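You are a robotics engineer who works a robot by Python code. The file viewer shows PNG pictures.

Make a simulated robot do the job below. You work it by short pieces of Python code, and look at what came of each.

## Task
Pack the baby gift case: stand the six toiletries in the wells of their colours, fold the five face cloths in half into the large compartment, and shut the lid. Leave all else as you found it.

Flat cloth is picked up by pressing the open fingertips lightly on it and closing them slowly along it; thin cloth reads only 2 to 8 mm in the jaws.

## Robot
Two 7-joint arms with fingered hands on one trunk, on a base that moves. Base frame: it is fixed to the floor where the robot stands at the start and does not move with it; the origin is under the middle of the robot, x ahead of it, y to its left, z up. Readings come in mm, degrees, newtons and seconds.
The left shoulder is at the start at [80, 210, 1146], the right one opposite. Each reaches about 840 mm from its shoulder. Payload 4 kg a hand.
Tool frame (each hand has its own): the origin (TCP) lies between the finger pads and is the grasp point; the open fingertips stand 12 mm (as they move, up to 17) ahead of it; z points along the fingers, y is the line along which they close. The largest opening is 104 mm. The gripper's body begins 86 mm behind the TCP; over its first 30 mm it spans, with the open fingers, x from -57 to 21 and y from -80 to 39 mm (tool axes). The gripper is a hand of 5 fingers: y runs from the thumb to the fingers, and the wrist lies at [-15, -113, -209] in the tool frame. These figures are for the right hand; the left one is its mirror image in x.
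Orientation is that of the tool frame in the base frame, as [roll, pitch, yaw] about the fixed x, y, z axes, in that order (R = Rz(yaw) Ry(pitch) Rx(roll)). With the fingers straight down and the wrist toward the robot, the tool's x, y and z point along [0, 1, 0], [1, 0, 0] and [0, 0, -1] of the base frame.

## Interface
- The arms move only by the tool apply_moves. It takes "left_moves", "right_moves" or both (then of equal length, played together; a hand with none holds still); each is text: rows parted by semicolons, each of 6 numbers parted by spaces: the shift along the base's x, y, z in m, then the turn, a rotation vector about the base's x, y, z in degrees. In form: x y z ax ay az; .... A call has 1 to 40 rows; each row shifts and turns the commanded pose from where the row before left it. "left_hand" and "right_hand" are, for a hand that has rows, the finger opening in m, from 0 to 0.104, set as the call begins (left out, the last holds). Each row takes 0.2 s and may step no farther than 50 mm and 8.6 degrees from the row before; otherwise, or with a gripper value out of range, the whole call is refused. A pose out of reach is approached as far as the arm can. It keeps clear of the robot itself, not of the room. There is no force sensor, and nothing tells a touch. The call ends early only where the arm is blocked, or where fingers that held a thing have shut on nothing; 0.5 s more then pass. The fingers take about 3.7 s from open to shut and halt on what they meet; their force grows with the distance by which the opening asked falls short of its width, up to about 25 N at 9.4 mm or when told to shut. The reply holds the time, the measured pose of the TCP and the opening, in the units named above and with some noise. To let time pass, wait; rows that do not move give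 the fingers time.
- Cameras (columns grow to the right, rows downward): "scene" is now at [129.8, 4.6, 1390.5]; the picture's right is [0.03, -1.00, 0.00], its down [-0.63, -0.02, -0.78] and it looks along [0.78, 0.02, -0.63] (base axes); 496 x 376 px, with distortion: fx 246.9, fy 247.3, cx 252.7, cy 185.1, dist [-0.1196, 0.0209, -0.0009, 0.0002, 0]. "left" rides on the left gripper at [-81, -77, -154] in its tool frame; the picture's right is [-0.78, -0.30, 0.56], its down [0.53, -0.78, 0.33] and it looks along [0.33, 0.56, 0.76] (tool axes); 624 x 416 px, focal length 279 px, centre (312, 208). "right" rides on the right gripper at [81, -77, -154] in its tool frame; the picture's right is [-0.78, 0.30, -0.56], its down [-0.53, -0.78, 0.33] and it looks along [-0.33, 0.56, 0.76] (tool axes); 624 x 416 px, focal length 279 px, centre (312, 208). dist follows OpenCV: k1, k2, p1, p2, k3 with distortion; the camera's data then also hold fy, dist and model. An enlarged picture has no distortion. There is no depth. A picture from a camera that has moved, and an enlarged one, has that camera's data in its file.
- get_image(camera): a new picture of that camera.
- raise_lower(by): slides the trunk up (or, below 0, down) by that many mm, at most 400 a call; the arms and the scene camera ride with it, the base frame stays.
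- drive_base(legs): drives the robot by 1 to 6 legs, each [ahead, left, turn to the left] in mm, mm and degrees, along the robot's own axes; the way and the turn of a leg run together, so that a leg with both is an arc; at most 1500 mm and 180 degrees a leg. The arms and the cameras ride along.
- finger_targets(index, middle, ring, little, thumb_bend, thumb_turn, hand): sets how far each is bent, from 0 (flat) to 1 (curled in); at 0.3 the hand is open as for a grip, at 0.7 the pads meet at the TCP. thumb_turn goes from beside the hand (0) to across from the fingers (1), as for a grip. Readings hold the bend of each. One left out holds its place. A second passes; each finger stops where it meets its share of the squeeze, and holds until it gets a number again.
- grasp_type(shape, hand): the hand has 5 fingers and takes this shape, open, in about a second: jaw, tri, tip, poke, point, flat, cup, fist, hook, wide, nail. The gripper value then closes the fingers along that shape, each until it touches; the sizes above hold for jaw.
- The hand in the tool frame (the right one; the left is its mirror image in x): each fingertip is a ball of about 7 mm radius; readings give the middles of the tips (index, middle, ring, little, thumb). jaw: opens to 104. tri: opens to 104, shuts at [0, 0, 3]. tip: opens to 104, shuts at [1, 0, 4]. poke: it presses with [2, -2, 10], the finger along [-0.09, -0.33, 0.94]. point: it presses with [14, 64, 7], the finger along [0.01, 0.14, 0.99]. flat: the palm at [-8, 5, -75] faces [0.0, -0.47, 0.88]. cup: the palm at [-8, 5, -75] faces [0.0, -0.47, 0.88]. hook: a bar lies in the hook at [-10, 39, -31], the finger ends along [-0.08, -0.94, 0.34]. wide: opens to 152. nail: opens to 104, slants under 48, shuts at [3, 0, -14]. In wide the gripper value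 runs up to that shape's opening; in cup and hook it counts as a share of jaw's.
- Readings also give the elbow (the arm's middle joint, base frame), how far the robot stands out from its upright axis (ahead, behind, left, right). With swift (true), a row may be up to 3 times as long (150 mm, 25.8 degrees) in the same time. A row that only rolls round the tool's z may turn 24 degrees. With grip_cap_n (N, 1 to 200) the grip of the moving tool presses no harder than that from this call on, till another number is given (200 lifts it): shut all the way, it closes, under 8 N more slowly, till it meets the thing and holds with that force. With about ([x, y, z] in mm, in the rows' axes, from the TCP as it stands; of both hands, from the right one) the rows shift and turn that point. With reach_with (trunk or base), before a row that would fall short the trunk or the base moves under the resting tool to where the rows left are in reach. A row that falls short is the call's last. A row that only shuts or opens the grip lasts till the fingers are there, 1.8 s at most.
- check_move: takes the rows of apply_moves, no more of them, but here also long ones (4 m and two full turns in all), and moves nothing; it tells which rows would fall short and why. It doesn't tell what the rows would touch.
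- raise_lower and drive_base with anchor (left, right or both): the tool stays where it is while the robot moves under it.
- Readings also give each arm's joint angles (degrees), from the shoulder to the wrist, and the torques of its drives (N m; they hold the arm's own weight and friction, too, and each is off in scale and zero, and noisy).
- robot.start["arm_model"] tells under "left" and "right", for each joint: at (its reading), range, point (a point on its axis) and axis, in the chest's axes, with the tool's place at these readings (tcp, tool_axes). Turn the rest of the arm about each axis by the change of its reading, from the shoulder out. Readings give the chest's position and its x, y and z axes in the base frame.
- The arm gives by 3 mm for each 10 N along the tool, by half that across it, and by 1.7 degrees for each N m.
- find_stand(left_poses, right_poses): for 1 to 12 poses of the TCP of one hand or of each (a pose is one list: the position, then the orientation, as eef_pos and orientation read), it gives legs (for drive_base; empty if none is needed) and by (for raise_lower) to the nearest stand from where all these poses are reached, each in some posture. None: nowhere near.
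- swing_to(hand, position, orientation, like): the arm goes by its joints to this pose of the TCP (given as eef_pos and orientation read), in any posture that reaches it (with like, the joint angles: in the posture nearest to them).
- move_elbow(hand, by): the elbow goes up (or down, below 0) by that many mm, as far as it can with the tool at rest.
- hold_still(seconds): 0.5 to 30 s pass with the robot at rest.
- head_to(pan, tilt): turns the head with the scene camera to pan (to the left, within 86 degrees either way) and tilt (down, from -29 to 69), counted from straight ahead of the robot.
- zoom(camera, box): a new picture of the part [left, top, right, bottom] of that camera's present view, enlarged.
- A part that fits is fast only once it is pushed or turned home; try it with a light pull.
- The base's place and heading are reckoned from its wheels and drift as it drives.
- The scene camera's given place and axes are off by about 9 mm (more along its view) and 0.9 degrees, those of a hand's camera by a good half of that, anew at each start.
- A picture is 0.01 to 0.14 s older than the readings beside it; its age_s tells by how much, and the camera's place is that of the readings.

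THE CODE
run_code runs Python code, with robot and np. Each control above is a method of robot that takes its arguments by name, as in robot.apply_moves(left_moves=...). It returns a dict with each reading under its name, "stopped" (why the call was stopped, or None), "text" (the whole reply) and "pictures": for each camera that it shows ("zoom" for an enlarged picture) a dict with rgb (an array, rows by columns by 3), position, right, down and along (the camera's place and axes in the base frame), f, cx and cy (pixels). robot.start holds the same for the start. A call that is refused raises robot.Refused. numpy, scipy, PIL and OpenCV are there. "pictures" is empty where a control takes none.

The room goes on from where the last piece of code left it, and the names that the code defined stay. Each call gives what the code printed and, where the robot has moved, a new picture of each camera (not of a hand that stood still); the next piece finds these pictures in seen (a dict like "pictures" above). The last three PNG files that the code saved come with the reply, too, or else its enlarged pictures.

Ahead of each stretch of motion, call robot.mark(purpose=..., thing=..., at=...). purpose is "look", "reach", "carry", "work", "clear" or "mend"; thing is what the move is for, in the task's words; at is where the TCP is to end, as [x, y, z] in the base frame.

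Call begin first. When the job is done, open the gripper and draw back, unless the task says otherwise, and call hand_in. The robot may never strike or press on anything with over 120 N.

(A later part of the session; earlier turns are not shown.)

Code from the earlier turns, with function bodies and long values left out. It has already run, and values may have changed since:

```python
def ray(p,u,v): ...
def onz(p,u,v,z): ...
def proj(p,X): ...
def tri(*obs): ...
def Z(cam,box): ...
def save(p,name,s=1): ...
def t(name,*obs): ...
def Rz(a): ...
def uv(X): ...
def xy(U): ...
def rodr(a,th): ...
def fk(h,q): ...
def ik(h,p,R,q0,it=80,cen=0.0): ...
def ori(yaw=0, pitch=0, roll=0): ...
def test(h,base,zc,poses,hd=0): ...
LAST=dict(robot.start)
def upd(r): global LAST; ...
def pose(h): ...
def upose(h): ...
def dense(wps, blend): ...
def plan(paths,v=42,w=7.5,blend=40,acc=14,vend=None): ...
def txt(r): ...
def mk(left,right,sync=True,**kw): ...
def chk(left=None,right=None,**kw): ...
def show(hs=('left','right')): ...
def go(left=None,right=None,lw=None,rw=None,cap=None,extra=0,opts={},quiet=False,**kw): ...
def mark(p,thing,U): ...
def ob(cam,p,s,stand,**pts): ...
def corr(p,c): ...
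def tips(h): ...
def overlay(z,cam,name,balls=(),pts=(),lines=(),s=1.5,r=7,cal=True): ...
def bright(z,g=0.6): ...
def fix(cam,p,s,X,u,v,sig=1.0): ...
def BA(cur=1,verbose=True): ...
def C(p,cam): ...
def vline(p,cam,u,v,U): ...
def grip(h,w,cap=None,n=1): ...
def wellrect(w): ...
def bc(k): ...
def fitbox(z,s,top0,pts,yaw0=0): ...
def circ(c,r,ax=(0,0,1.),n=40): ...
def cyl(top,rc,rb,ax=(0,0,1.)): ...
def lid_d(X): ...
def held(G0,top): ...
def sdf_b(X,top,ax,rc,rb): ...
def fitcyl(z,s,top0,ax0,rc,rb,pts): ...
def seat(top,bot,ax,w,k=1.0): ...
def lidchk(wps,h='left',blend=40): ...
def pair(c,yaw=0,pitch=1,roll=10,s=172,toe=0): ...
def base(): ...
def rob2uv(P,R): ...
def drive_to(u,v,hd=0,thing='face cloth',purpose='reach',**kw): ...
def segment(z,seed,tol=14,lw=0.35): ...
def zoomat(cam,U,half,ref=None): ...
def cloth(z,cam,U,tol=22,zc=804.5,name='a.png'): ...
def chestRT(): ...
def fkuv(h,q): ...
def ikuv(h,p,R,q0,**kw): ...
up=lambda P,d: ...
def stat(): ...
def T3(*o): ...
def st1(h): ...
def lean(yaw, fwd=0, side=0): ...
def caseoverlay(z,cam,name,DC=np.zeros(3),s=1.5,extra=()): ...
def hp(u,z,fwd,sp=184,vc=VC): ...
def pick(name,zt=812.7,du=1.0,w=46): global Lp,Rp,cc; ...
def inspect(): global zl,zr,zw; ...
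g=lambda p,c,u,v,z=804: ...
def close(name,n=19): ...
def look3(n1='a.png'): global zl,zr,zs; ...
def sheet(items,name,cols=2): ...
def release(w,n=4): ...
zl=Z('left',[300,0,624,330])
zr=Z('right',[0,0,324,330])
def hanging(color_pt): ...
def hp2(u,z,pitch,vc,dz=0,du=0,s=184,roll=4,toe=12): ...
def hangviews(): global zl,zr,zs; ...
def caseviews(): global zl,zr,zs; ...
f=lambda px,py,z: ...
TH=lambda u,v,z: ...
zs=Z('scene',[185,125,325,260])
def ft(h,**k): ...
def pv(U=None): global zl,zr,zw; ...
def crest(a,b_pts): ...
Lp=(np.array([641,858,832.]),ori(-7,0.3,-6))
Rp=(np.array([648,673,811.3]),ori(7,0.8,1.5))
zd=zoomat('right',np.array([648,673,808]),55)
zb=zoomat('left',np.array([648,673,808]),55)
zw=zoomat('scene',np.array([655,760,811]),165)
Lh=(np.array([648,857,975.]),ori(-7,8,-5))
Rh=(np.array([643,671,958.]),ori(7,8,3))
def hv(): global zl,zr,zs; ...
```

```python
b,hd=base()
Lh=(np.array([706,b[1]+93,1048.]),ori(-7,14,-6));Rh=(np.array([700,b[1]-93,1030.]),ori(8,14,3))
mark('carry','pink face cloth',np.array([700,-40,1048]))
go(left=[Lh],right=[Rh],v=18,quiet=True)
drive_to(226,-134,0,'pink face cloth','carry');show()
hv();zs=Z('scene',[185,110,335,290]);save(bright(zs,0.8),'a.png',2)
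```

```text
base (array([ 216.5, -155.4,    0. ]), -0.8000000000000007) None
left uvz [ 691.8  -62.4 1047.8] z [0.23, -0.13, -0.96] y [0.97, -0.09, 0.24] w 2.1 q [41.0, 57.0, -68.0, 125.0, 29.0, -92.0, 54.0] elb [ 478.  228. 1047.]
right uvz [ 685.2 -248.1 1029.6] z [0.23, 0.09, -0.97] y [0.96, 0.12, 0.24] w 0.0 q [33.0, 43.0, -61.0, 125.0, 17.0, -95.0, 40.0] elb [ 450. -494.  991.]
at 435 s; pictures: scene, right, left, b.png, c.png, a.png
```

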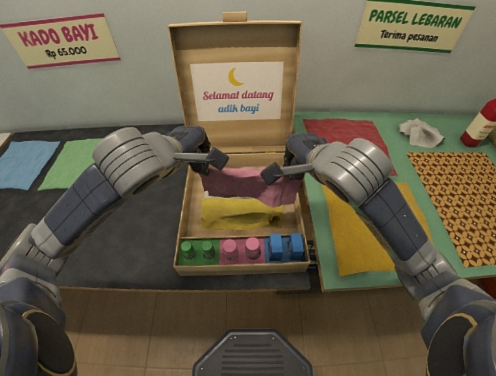

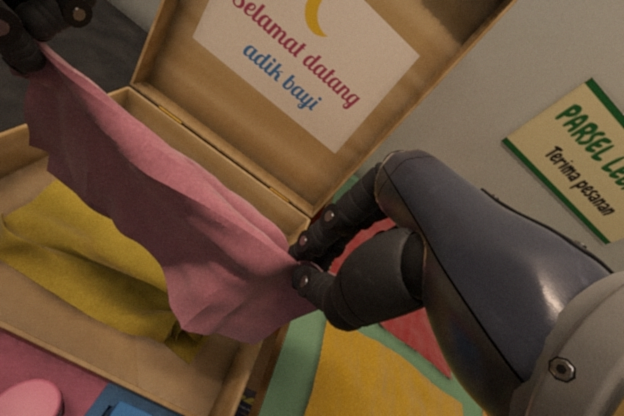

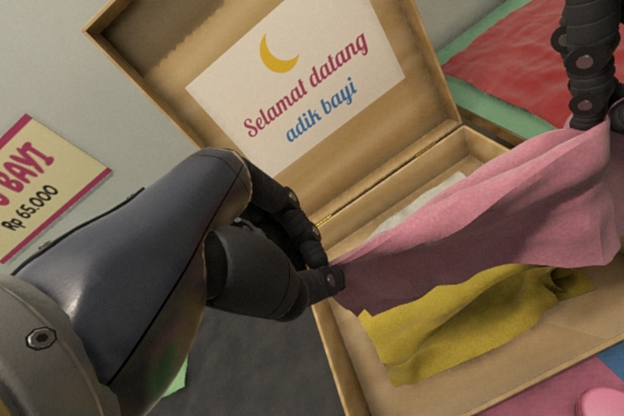

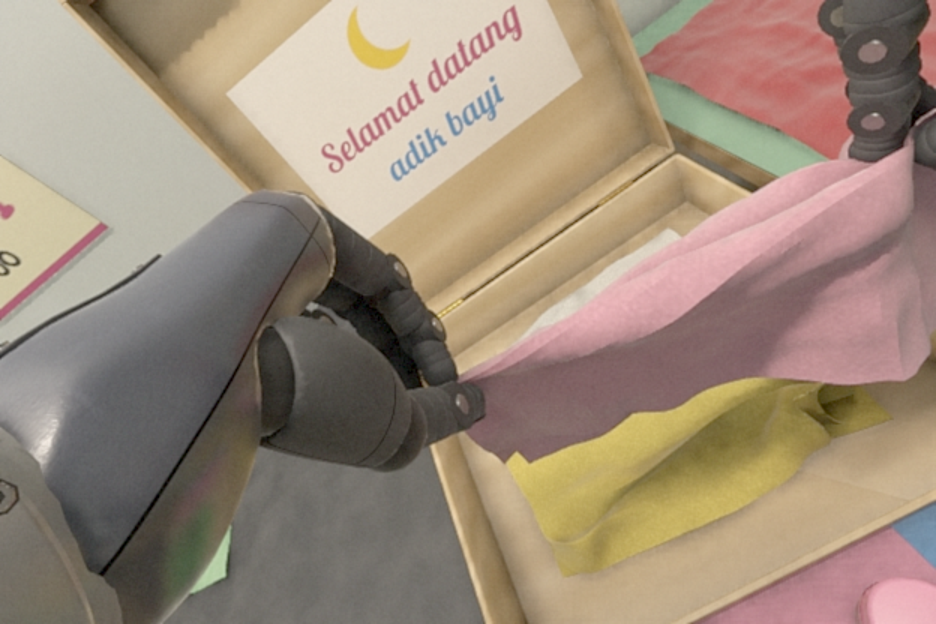

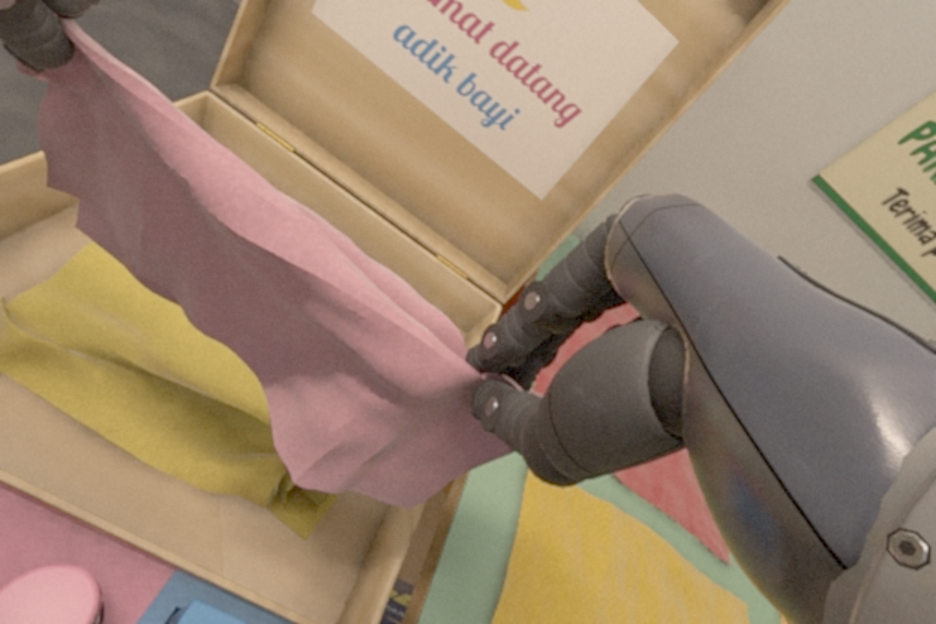

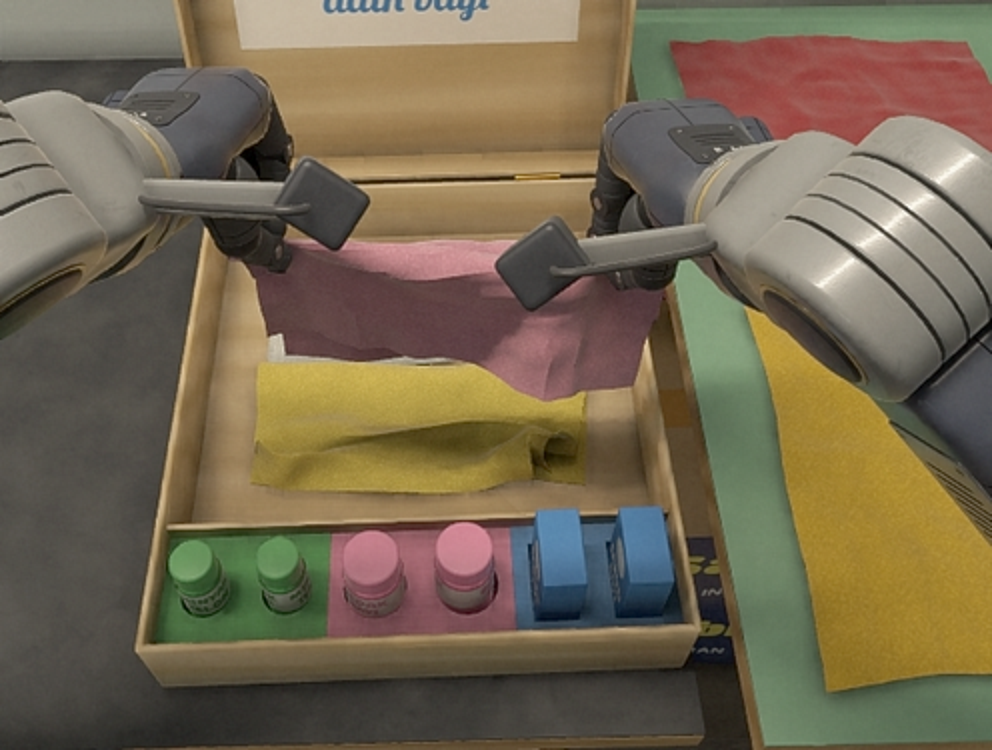

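```python
for nm,px,py,z in [('NL rim',136,651,865),('NR rim',701,630,865),('div L',166,528,855),('div R',671,515,855),('yel NL',250,483,807),('yel NR',585,484,807),('left rim inner',199,330,865),('right rim inner',648,400,865),('hinge',538,177,867)]:
    print(nm,uv(onz(C(zs,'scene'),px/2,py/2,z)).round(1))
print('back-left inner (right cam)',uv(onz(C(zr,'right'),207/1.5,95/1.5,865)),'back-right (left cam)',uv(onz(C(zl,'left'),678/1.5,155/1.5,865)))
for u_,pt in[(845,0),(850,6),(860,10)]:
    L=(np.array([u_,-40,835.]),ori(-7,pt,-6));lidchk([L],'left')
```

```text
NL rim [529.7  26.9 865. ]
NR rim [ 535.9 -301.4  865. ]
div L [611.4  25.4 855. ]
div R [ 614.2 -296.8  855. ]
yel NL [667.9 -13.2 807. ]
yel NR [ 662.5 -250.5  807. ]
left rim inner [760.7  23.9 865. ]
right rim inner [ 694.9 -291.1  865. ]
hinge [ 908.3 -229.3  867. ]
back-left inner (right cam) [896.9  29.9 865. ] back-right (left cam) [ 907.1 -293.6  865. ]
lid clearance 7 at [845. -40. 835.]
lid clearance 7 at [850. -40. 835.]
lid clearance 1 at [860. -40. 835.]
at 435 s; pictures: none, as the robot has not moved
```

```python
A=lambda W:[(np.array(p,float),R) for p,R in W]
Ls=A([((684,-42,985),ori(-7,10,-6)),((690,-40,950),ori(-7,8,-6)),((765,-40,880),ori(-7,4,-5)),((810,-40,853),ori(-7,2,-4)),((832,-40,848),ori(-7,0,-4))])
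Rs=A([((678,-228,962),ori(8,10,3)),((682,-226,925),ori(8,8,3)),((745,-226,868),ori(8,2,3)),((788,-226,844),ori(8,-3,3)),((810,-226,838),ori(8,-6,3))])
lidchk(Ls,'left');lidchk(Rs,'right')
mark('carry','pink face cloth',Ls[-1][0])
go(left=Ls,right=Rs,v=15,vend=4);
def cv():
    global zs,zl,zr
    zs=zoomat('scene',np.array([760,-134,815]),185);save(bright(zs,0.9),'a.png',2)
    zl=Z('left',[270,20,624,416]);zr=Z('right',[0,20,354,416]);save(bright(zl,0.8),'b.png',1.5);save(bright(zr,0.7),'c.png',1.5)
cv()
```

```text
lid clearance 23 at [832. -40. 848.]
lid clearance 39 at [ 810. -226.  838.]
left uvz [831.9 -41.5 847.8] z [-0.01, -0.07, -1.0] y [0.99, -0.12, 0.0] w 2.3 q [33.0, 53.0, -76.0, 76.0, 33.0, -59.0, 37.0] elb [ 491.  196. 1032.]
right uvz [ 809.5 -226.6  837.2] z [-0.11, 0.04, -0.99] y [0.98, 0.14, -0.1] w 0.0 q [19.0, 48.0, -62.0, 71.0, 28.0, -68.0, 32.0] elb [ 492. -456. 1007.]
at 440 s; pictures: scene, right, left, a.png, b.png, c.png
```

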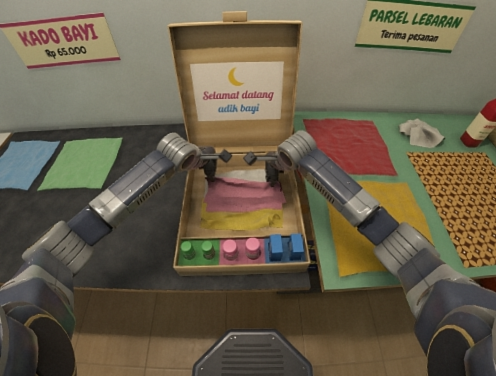

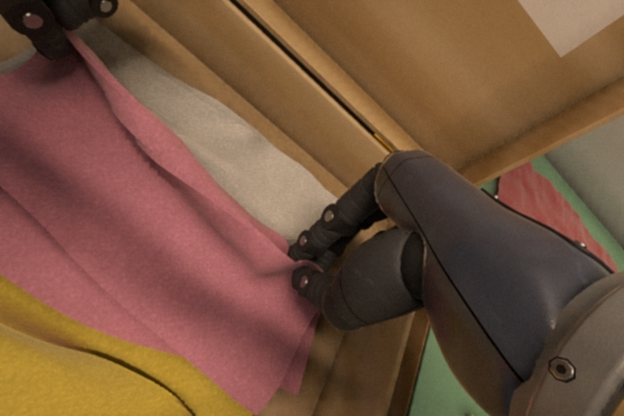

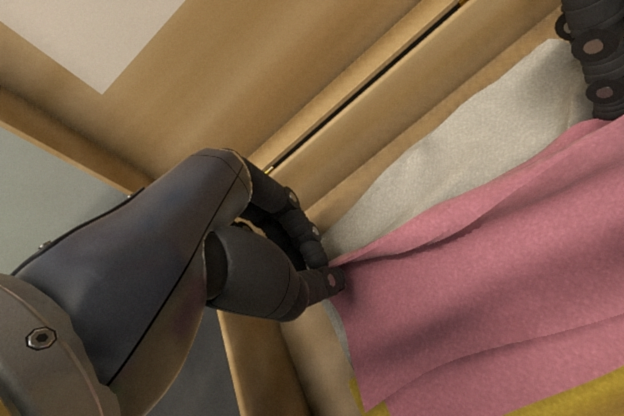

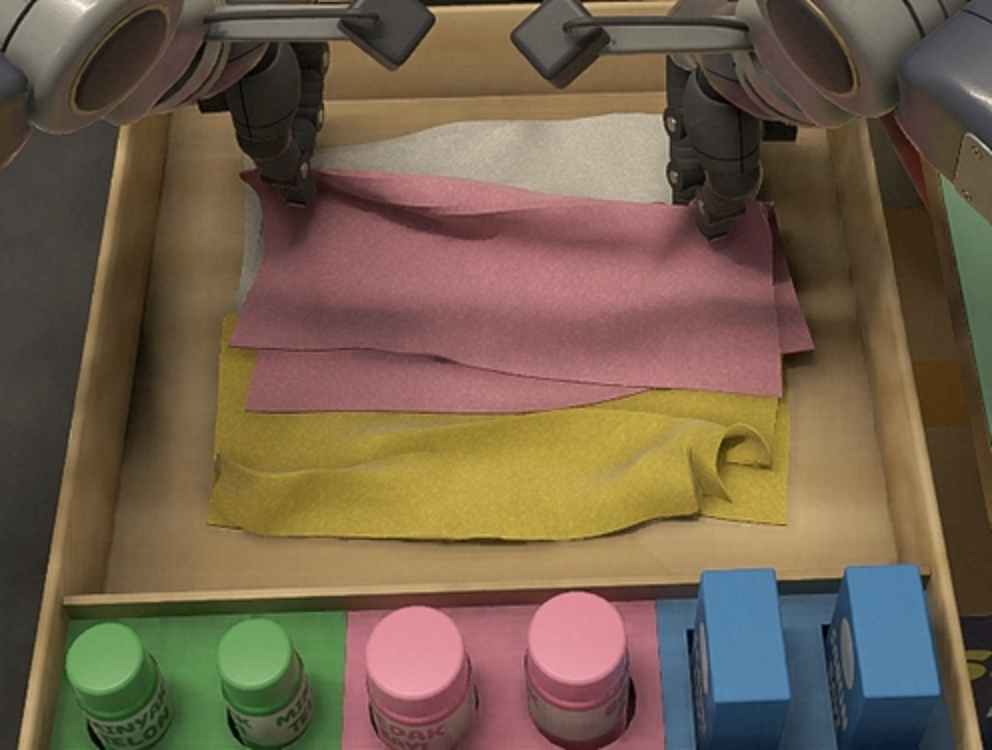

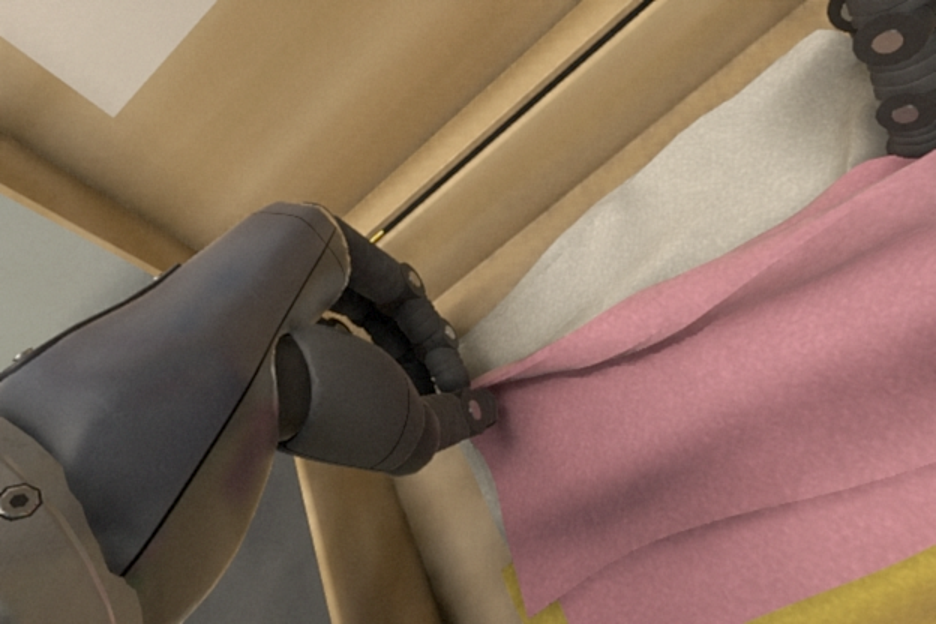

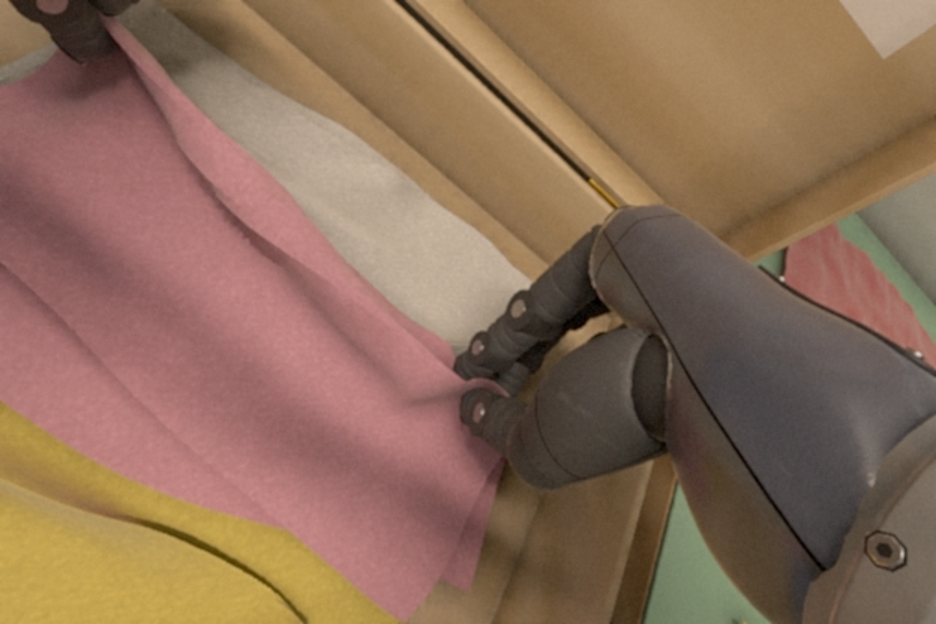

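```python
Lp=(np.array([816,-41,838.]),ori(-7,0,-4));Rp=(np.array([813,-226,833.]),ori(8,-8,3))
go(left=[Lp],right=[Rp],v=6,quiet=True)
mark('clear','pink face cloth',Lp[0]+[0,0,40])
go(left=[Lp],right=[Rp],lw=30,rw=30,cap=200,v=2,extra=4,quiet=True,sync=False)
go(left=[up(Lp,[-2,0,38])],right=[up(Rp,[0,0,42])],v=10,quiet=True,sync=False);cv()
```

```text
at 444 s; pictures: scene, right, left, a.png, b.png, c.png
```

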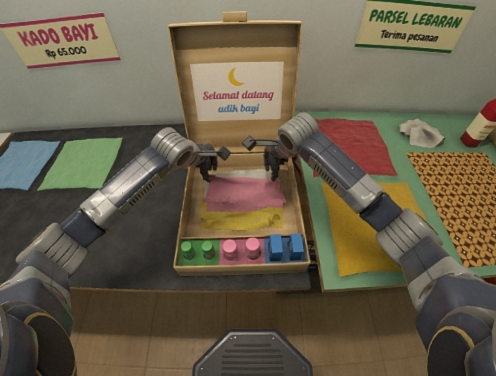

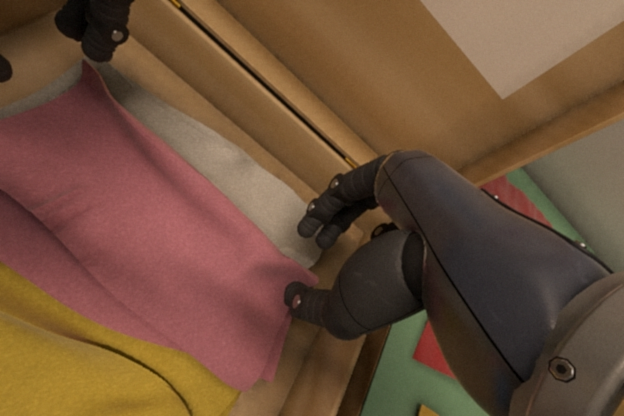

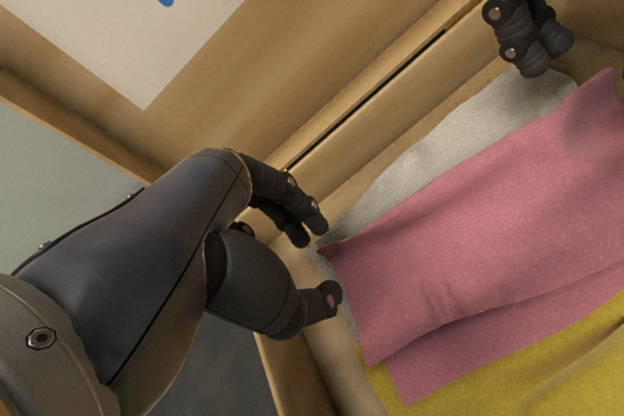

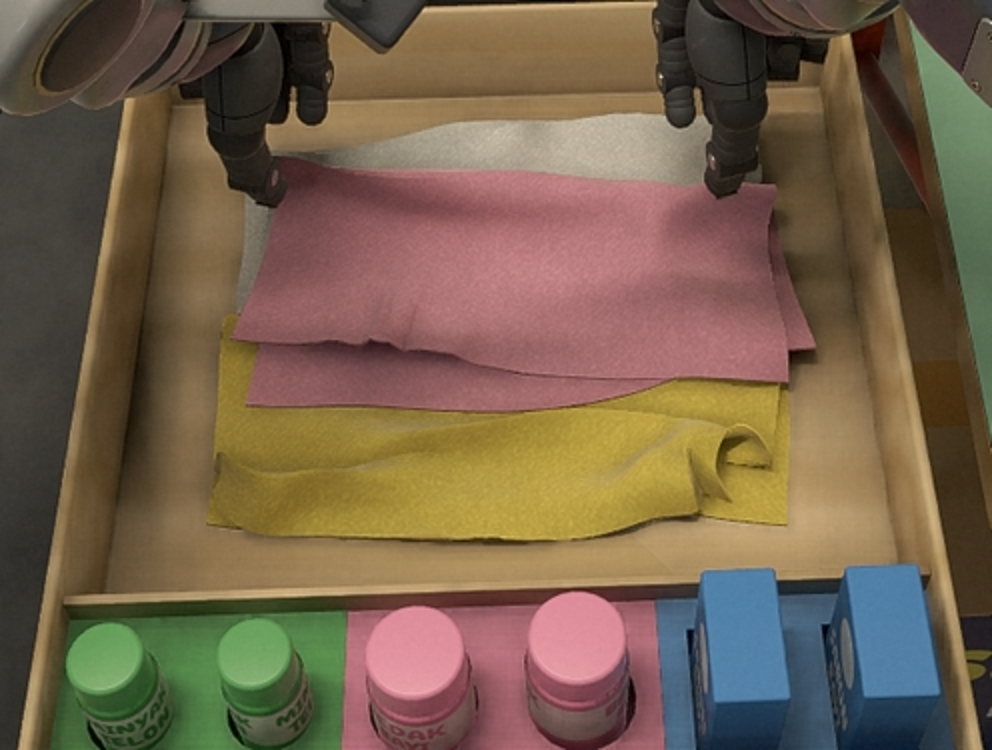

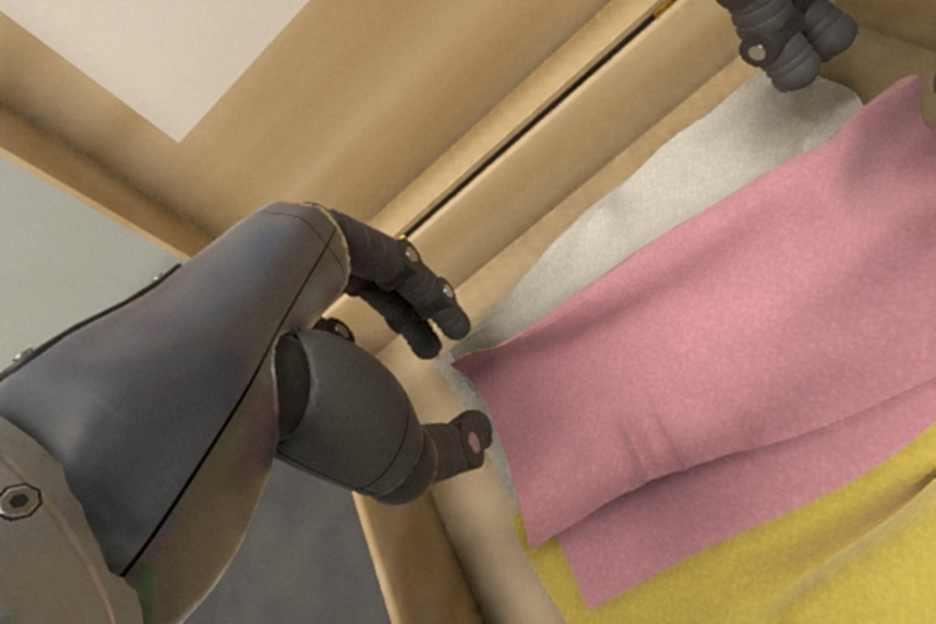

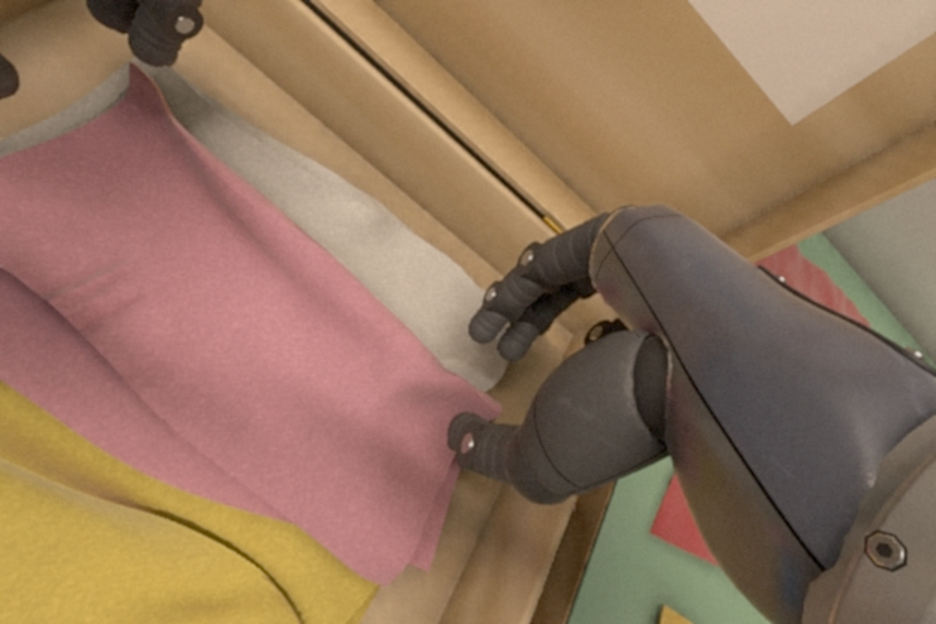

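```python
P=lambda px,py,z:uv(onz(C(zs,'scene'),px/2,py/2,z)).round(0)
print(P(231,338,816),P(248,404,813),P(789,381,814),P(816,349,809),P(285,157,822),P(775,185,820))
b,hd=base()
L,R=hp2(775,930,3,b[1]+12,s=194,roll=2,toe=8)
cl,cr=upose('left'),upose('right')
mark('reach','green face cloth',np.array([775,557,930]))
go(left=[(cl[0]+[-15,0,40],ori(-8,2,-3)),L],right=[(cr[0]+[-15,0,40],ori(8,-2,2)),R],lw=66,rw=66,v=18,quiet=True)
drive_to(226,448,0,'green face cloth');show()
zw=zoomat('scene',np.array([942,460,802]),165);save(bright(zw,0.9),'a.png',2)
```

```text
[753. -15. 816.] [721. -26. 813.] [ 728. -257.  814.] [ 747. -271.  809.] [851. -31. 822.] [ 831. -260.  820.]
base (array([224.4, 455.3,   0. ]), 1.1999999999999993) None
left uvz [774.1 584.9 930.3] z [0.04, -0.04, -1.0] y [0.99, -0.1, 0.05] w 64.4 q [40.0, 55.0, -75.0, 98.0, 31.0, -75.0, 42.0] elb [ 468.  838. 1039.]
right uvz [781.9 390.9 930.4] z [0.04, 0.04, -1.0] y [0.98, 0.18, 0.05] w 65.4 q [27.0, 47.0, -63.0, 95.0, 23.0, -80.0, 36.0] elb [ 492.  135. 1005.]
at 449 s; pictures: scene, right, left, a.png
```

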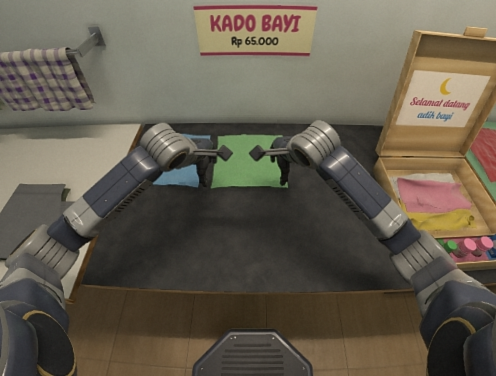

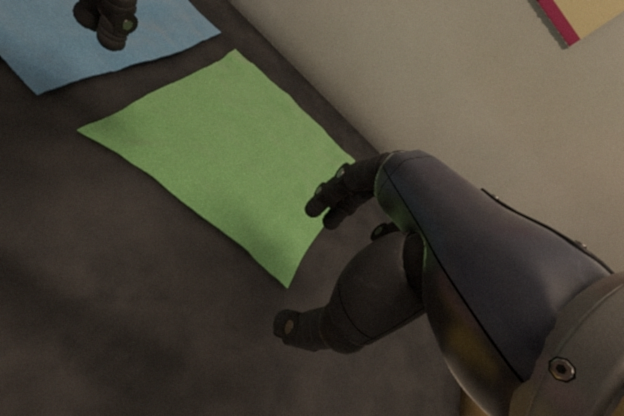

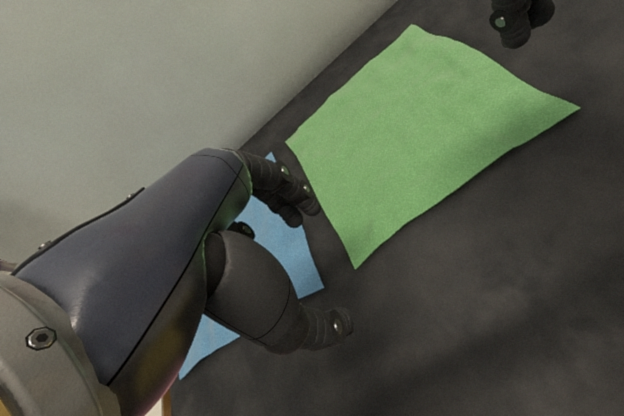

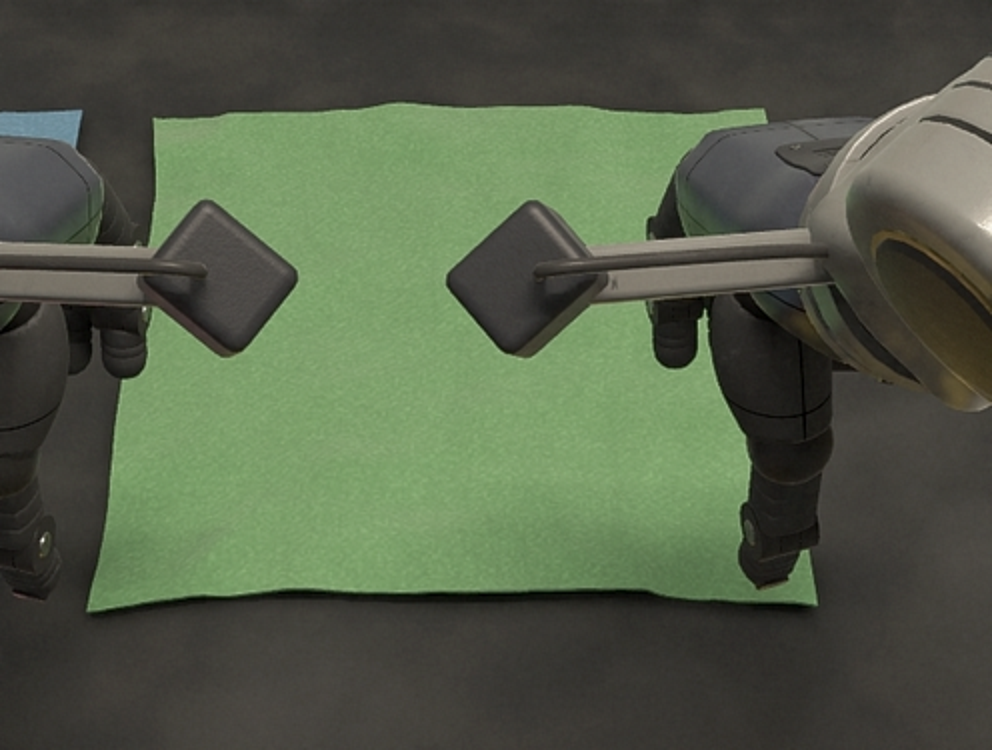

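```python
Q={nm:uv(onz(C(zw,'scene'),px/2,py/2,804.5)) for nm,px,py in [('NL',87,611),('NR',817,604),('FL',153,118),('FR',765,109),('nl',160,600),('nr',735,601),('fl',215,116),('fr',705,112),('side l',122,380),('nm',450,592),('fm',450,106)]}
print({k:v[:2].round(1).tolist() for k,v in Q.items()})
sl=seen['left'];sr=seen['right']
print([uv(onz(C(sl,'left'),*p,804.5)).round(0) for p in[(356,269),(580,108),(286,142),(412,24)]],[uv(onz(C(sr,'right'),*p,804.5)).round(0) for p in[(77,130),(288,288),(234,49)]])
ml=(Q['nl']+Q['fl'])/2;mr=(Q['nr']+Q['fr'])/2;cen=(Q['NL']+Q['NR']+Q['FL']+Q['FR'])/4;print(ml,mr,cen)
Lp,Rp=hp2((ml[0]+mr[0])/2,811.2,0.8,cen[1],du=ml[0]-mr[0],s=192,roll=1.5,toe=8)
chk([up(Lp,[-10,0,30]),Lp],[up(Rp,[-10,0,30]),Rp])
```

```text
{'NL': [809.4, 601.0], 'NR': [817.4, 351.0], 'FL': [1061.1, 605.7], 'FR': [1071.3, 355.7], 'nl': [814.7, 576.5], 'nr': [818.1, 379.1], 'fl': [1062.8, 580.5], 'fr': [1069.0, 380.3], 'side l': [916.4, 601.5], 'nm': [820.1, 477.0], 'fm': [1070.7, 484.7]}
[array([809., 600., 804.]), array([817., 350., 804.]), array([1061.,  604.,  804.]), array([1073.,  352.,  804.])] [array([809., 601., 804.]), array([818., 351., 804.]), array([1057.,  606.,  804.])]
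[938.7 578.5 804.5] [943.6 379.7 804.5] [939.8 478.4 804.5]
7 rows: every row is in reach
left fingertips at the last pose, as now bent (base frame): [[701.0, 881.0, 808.0], [697.0, 898.0, 808.0], [646.0, 904.0, 866.0], [642.0, 916.0, 872.0], [620.0, 871.0, 808.0]]
right fingertips at the last pose, as now bent (base frame): [[766.0, 731.0, 808.0], [775.0, 716.0, 808.0], [742.0, 677.0, 865.0], [747.0, 666.0, 872.0], [700.0, 683.0, 808.0]]
at 449 s; pictures: scene
```

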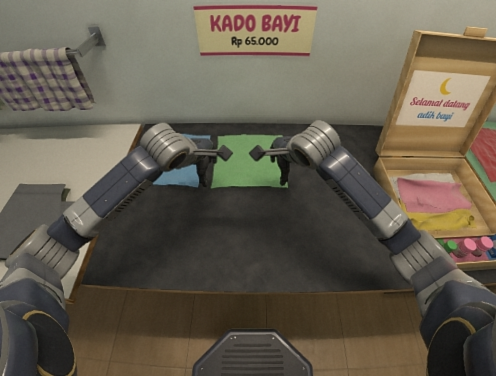

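```python
mark('reach','green face cloth',Lp[0])
go(left=[up(Lp,[-12,0,30]),Lp],right=[up(Rp,[-12,0,30]),Rp],v=24,vend=3,extra=1);stat()
print([uv(t).round(1) for t in tips('left')[[0,1,4]]],[uv(t).round(1) for t in tips('right')[[0,1,4]]])
```

```text
left uvz [939.  573.9 812.8] z [0.01, -0.03, -1.0] y [0.99, -0.14, 0.01] w 64.8 q [9.0, 62.0, -66.0, 33.0, 46.0, -42.0, 18.0] elb [ 552.  729. 1069.]
right uvz [943.8 382.3 812.5] z [0.01, 0.03, -1.0] y [0.99, 0.14, 0.01] w 66.1 q [4.0, 60.0, -54.0, 32.0, 34.0, -44.0, 21.0] elb [ 559.  218. 1054.]
left cmd-z 811.2 z 812.8 w 64.8 tips z [809.6 809.  809.8] tq [0.75, 12.39, 3.7, 2.26, -0.21, 0.73, 0.13]
right cmd-z 811.2 z 812.5 w 66.1 tips z [809.3 808.9 809. ] tq [-0.12, 15.92, 2.46, 4.72, -0.17, 0.41, 0.01]
[array([977.1, 559.7, 809.6]), array([978.6, 576.7, 809. ]), array([899.1, 580.9, 809.8])] [array([982.6, 396.7, 809.3]), array([984.2, 378.6, 808.9]), array([902.1, 376.2, 809. ])]
at 453 s; pictures: scene, right, left
```

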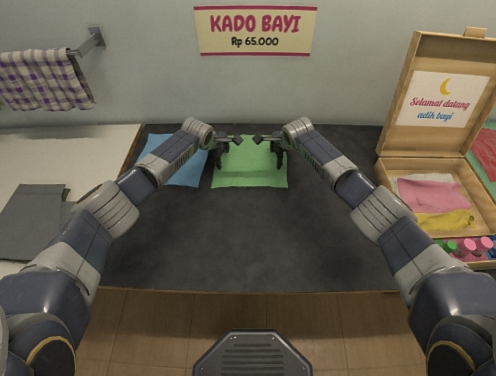

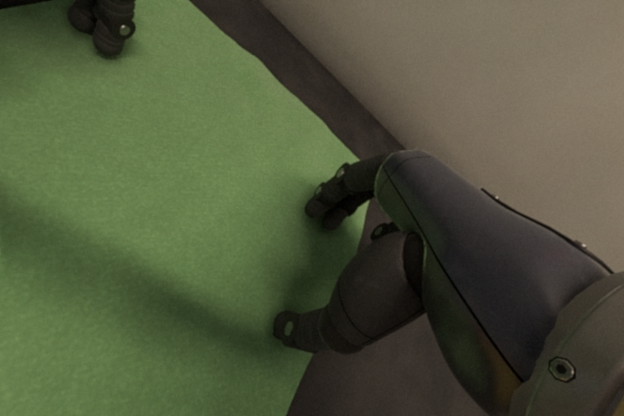

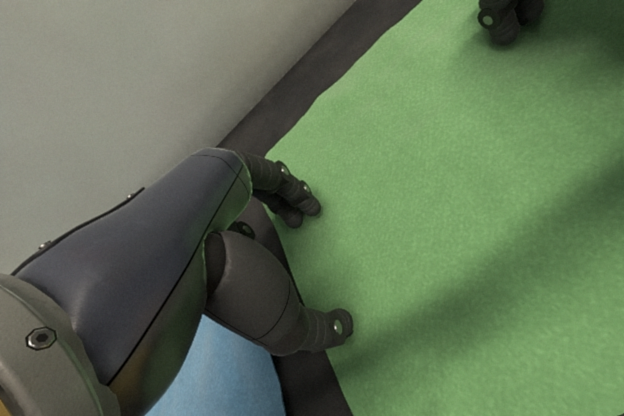

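```python
mark('work','green face cloth (pinch its middle line)',Lp[0])
go(left=[Lp],right=[Rp],lw=0,rw=0,cap=200,extra=14,quiet=True,sync=False);stat()
print(np.array(LAST['left_fingertips'])[[0,1,4]].tolist(),np.array(LAST['right_fingertips'])[[0,1,4]].tolist())
pv((Lp[0]+Rp[0])/2-[20,0,0])
```

```text
left cmd-z 811.2 z 812.6 w 0.0 tips z [810.5 811.8 813.9] tq [1.2, 12.5, 3.42, 1.88, -0.29, 0.51, 0.02]
right cmd-z 811.2 z 813.6 w 0.0 tips z [811.6 811.7 811.1] tq [-0.04, 13.15, 1.89, 4.04, 0.02, -0.39, -0.03]
[[-7.6, -3.3, 2.2], [8.2, -0.4, 0.6], [0.9, -5.8, -1.4]] [[7.8, -2.9, 2.2], [-9.6, -4.7, 1.6], [2.1, -16.3, 2.3]]
at 459 s; pictures: scene, right, left, a.png, b.png, c.png
```

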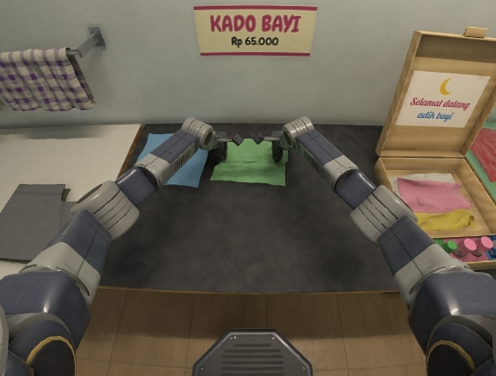

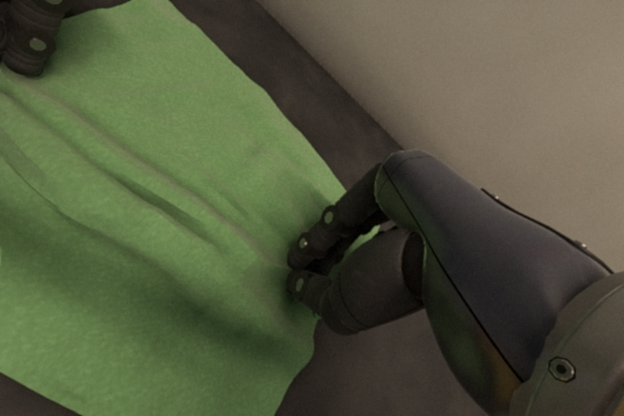

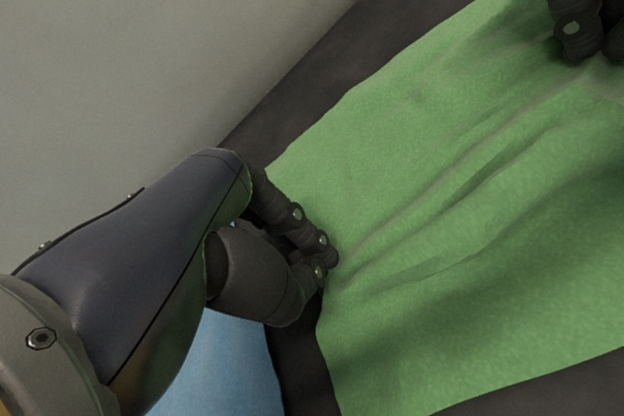

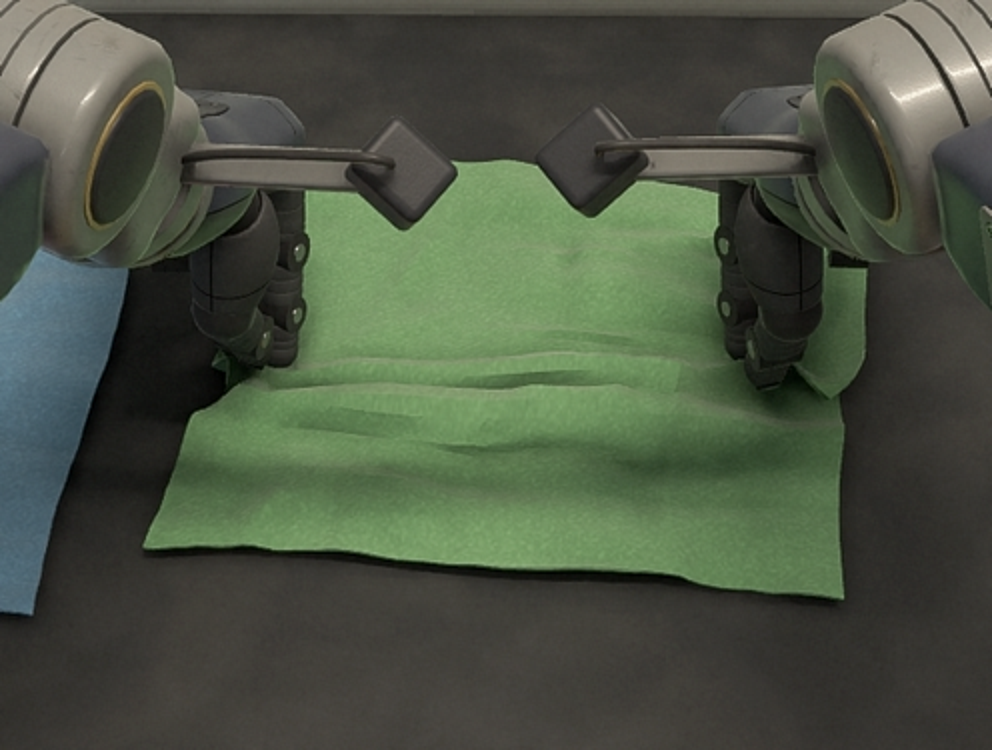

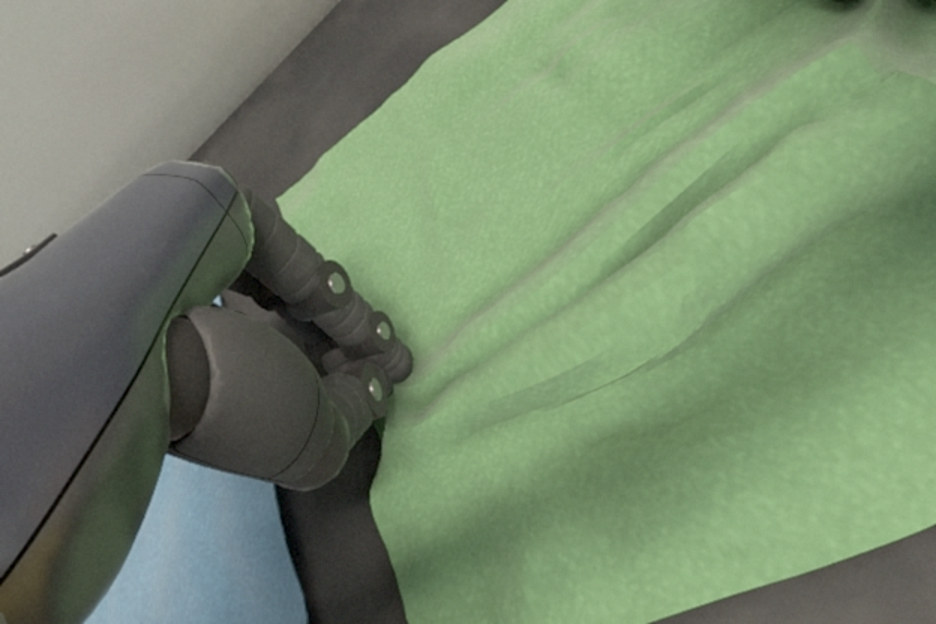

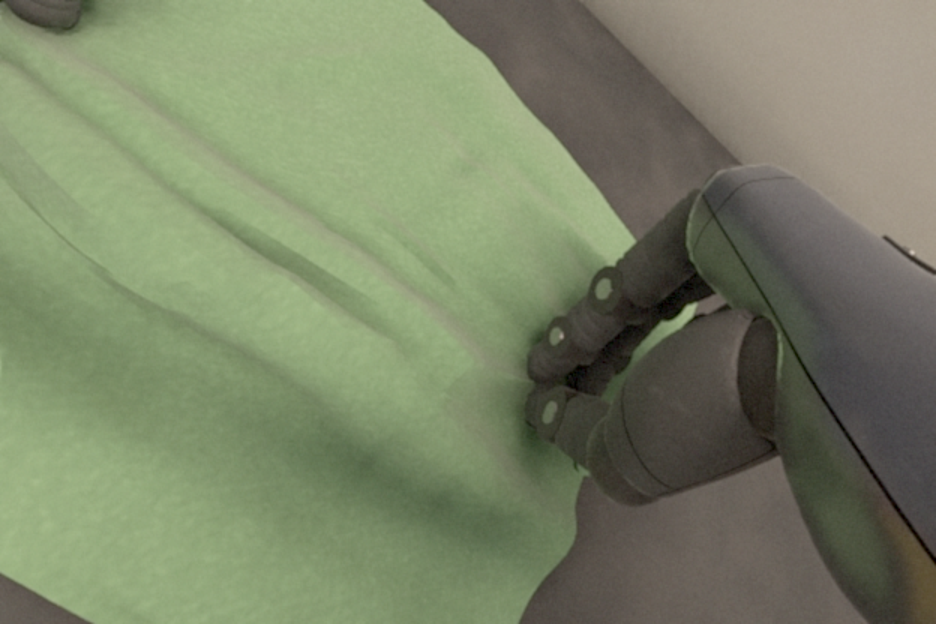

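```python
mark('carry','green face cloth',Lp[0]+[-8,0,30])
go(left=[up(Lp,[-8,0,32])],right=[up(Rp,[-8,0,32])],v=6,quiet=True,sync=False);stat()
print(np.array(LAST['left_fingertips'])[[0,1,4]].tolist(),np.array(LAST['right_fingertips'])[[0,1,4]].tolist())
pv((Lp[0]+Rp[0])/2-[20,0,0])
```

```text
left cmd-z 843.2 z 842.9 w 0.0 tips z [840.9 842.1 844.2] tq [0.35, 14.09, 5.41, 2.09, -0.14, 0.98, 0.01]
right cmd-z 843.2 z 842.7 w 0.0 tips z [839.6 845.1 841.7] tq [-0.2, 16.23, 3.21, 5.05, -0.1, 0.51, -0.02]
[[-7.6, -3.3, 2.2], [8.2, -0.4, 0.6], [0.9, -5.8, -1.4]] [[8.9, -1.4, 3.3], [-10.4, -12.4, -2.8], [2.5, -12.2, 0.9]]
at 460 s; pictures: scene, right, left, a.png, b.png, c.png
```

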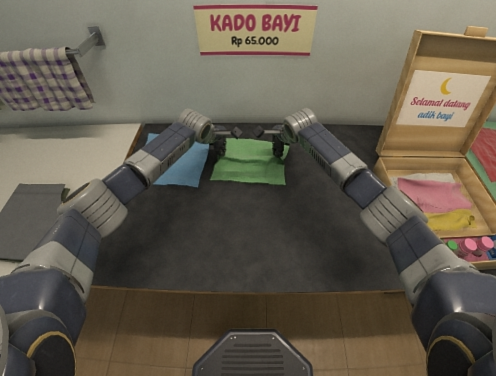

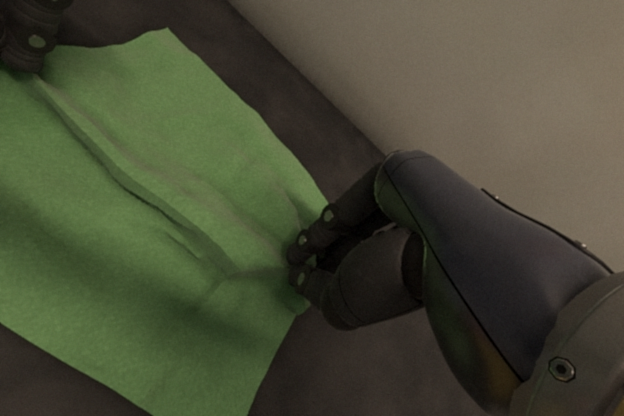

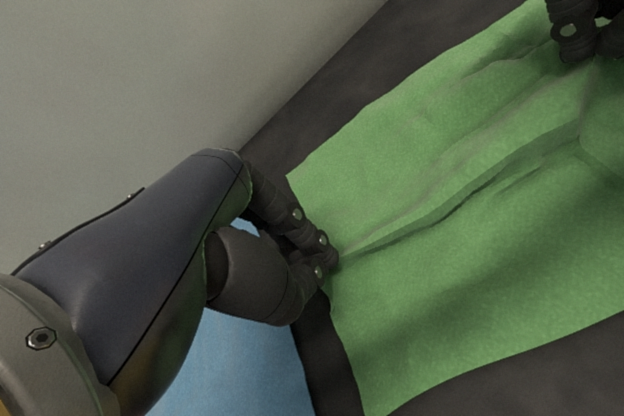

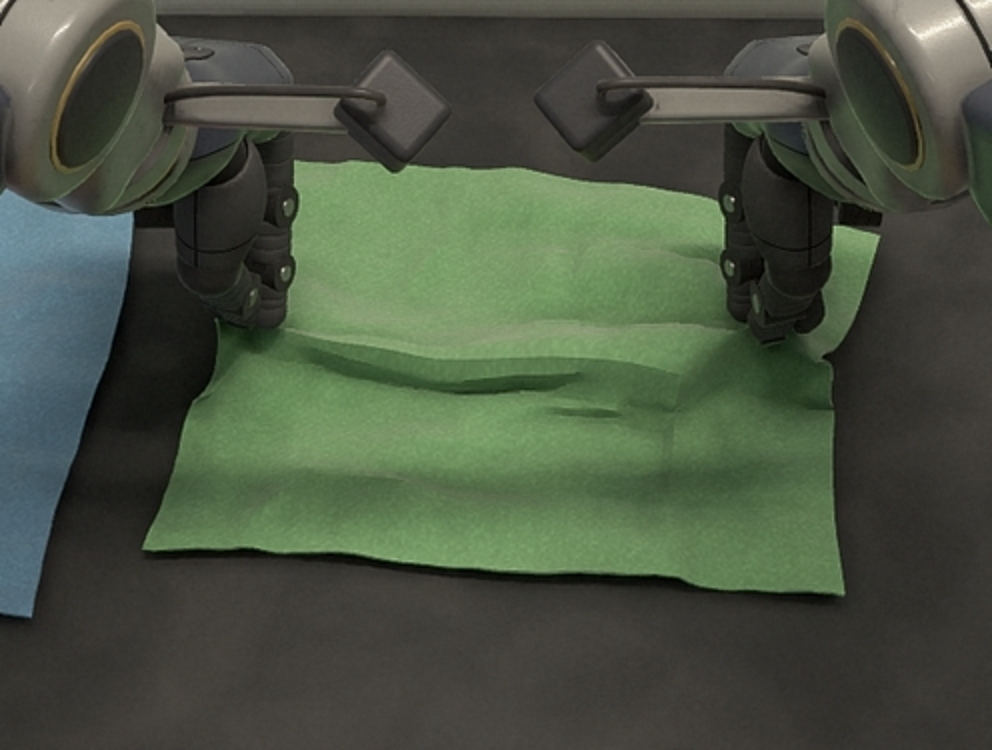

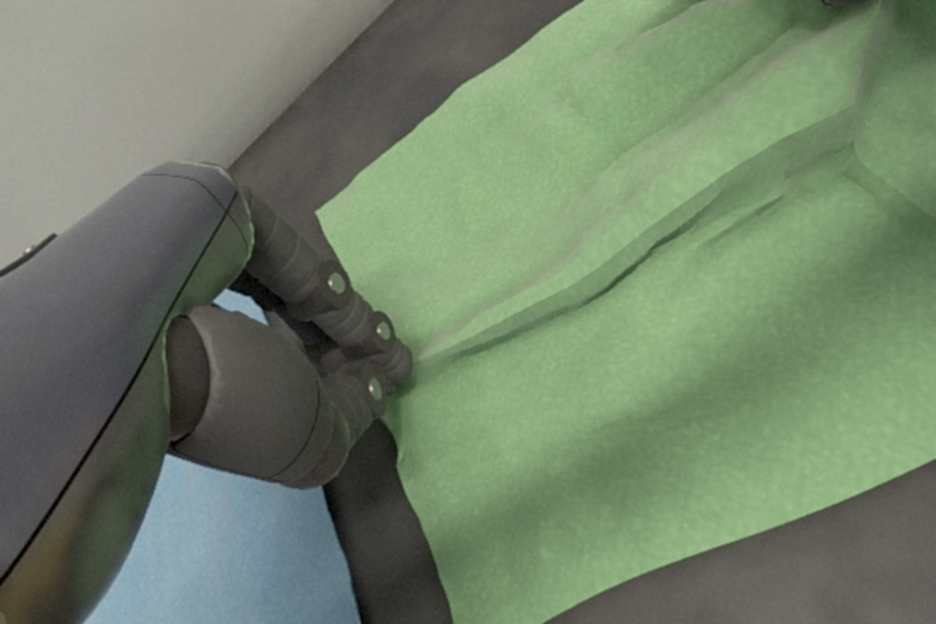

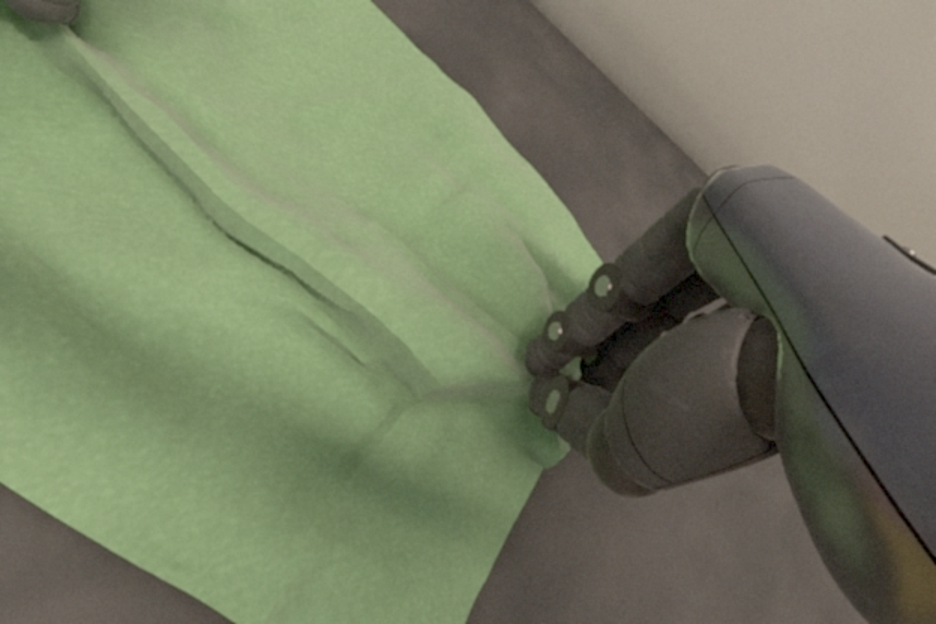

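```python
vc=(Lp[0][1]+Rp[0][1])/2
L1,R1=hp2(925,930,6,vc,du=-3,s=192,roll=3,toe=8);L2,R2=hp2(860,995,12,vc,s=192,roll=3,toe=8)
mark('carry','green face cloth',L2[0])
go(left=[L1,L2],right=[R1,R2],v=15,vend=4,extra=2);hv()
```

```text
left uvz [860.  573.7 995. ] z [0.2, -0.07, -0.98] y [0.97, -0.13, 0.2] w 0.0 q [32.0, 64.0, -68.0, 85.0, 35.0, -66.0, 38.0] elb [ 513.  826. 1080.]
right uvz [860.  382.2 995.1] z [0.2, 0.08, -0.98] y [0.97, 0.12, 0.2] w 0.0 q [23.0, 56.0, -57.0, 86.0, 24.0, -73.0, 36.0] elb [ 526.  138. 1040.]
at 464 s; pictures: scene, right, left, a.png, b.png, c.png
```

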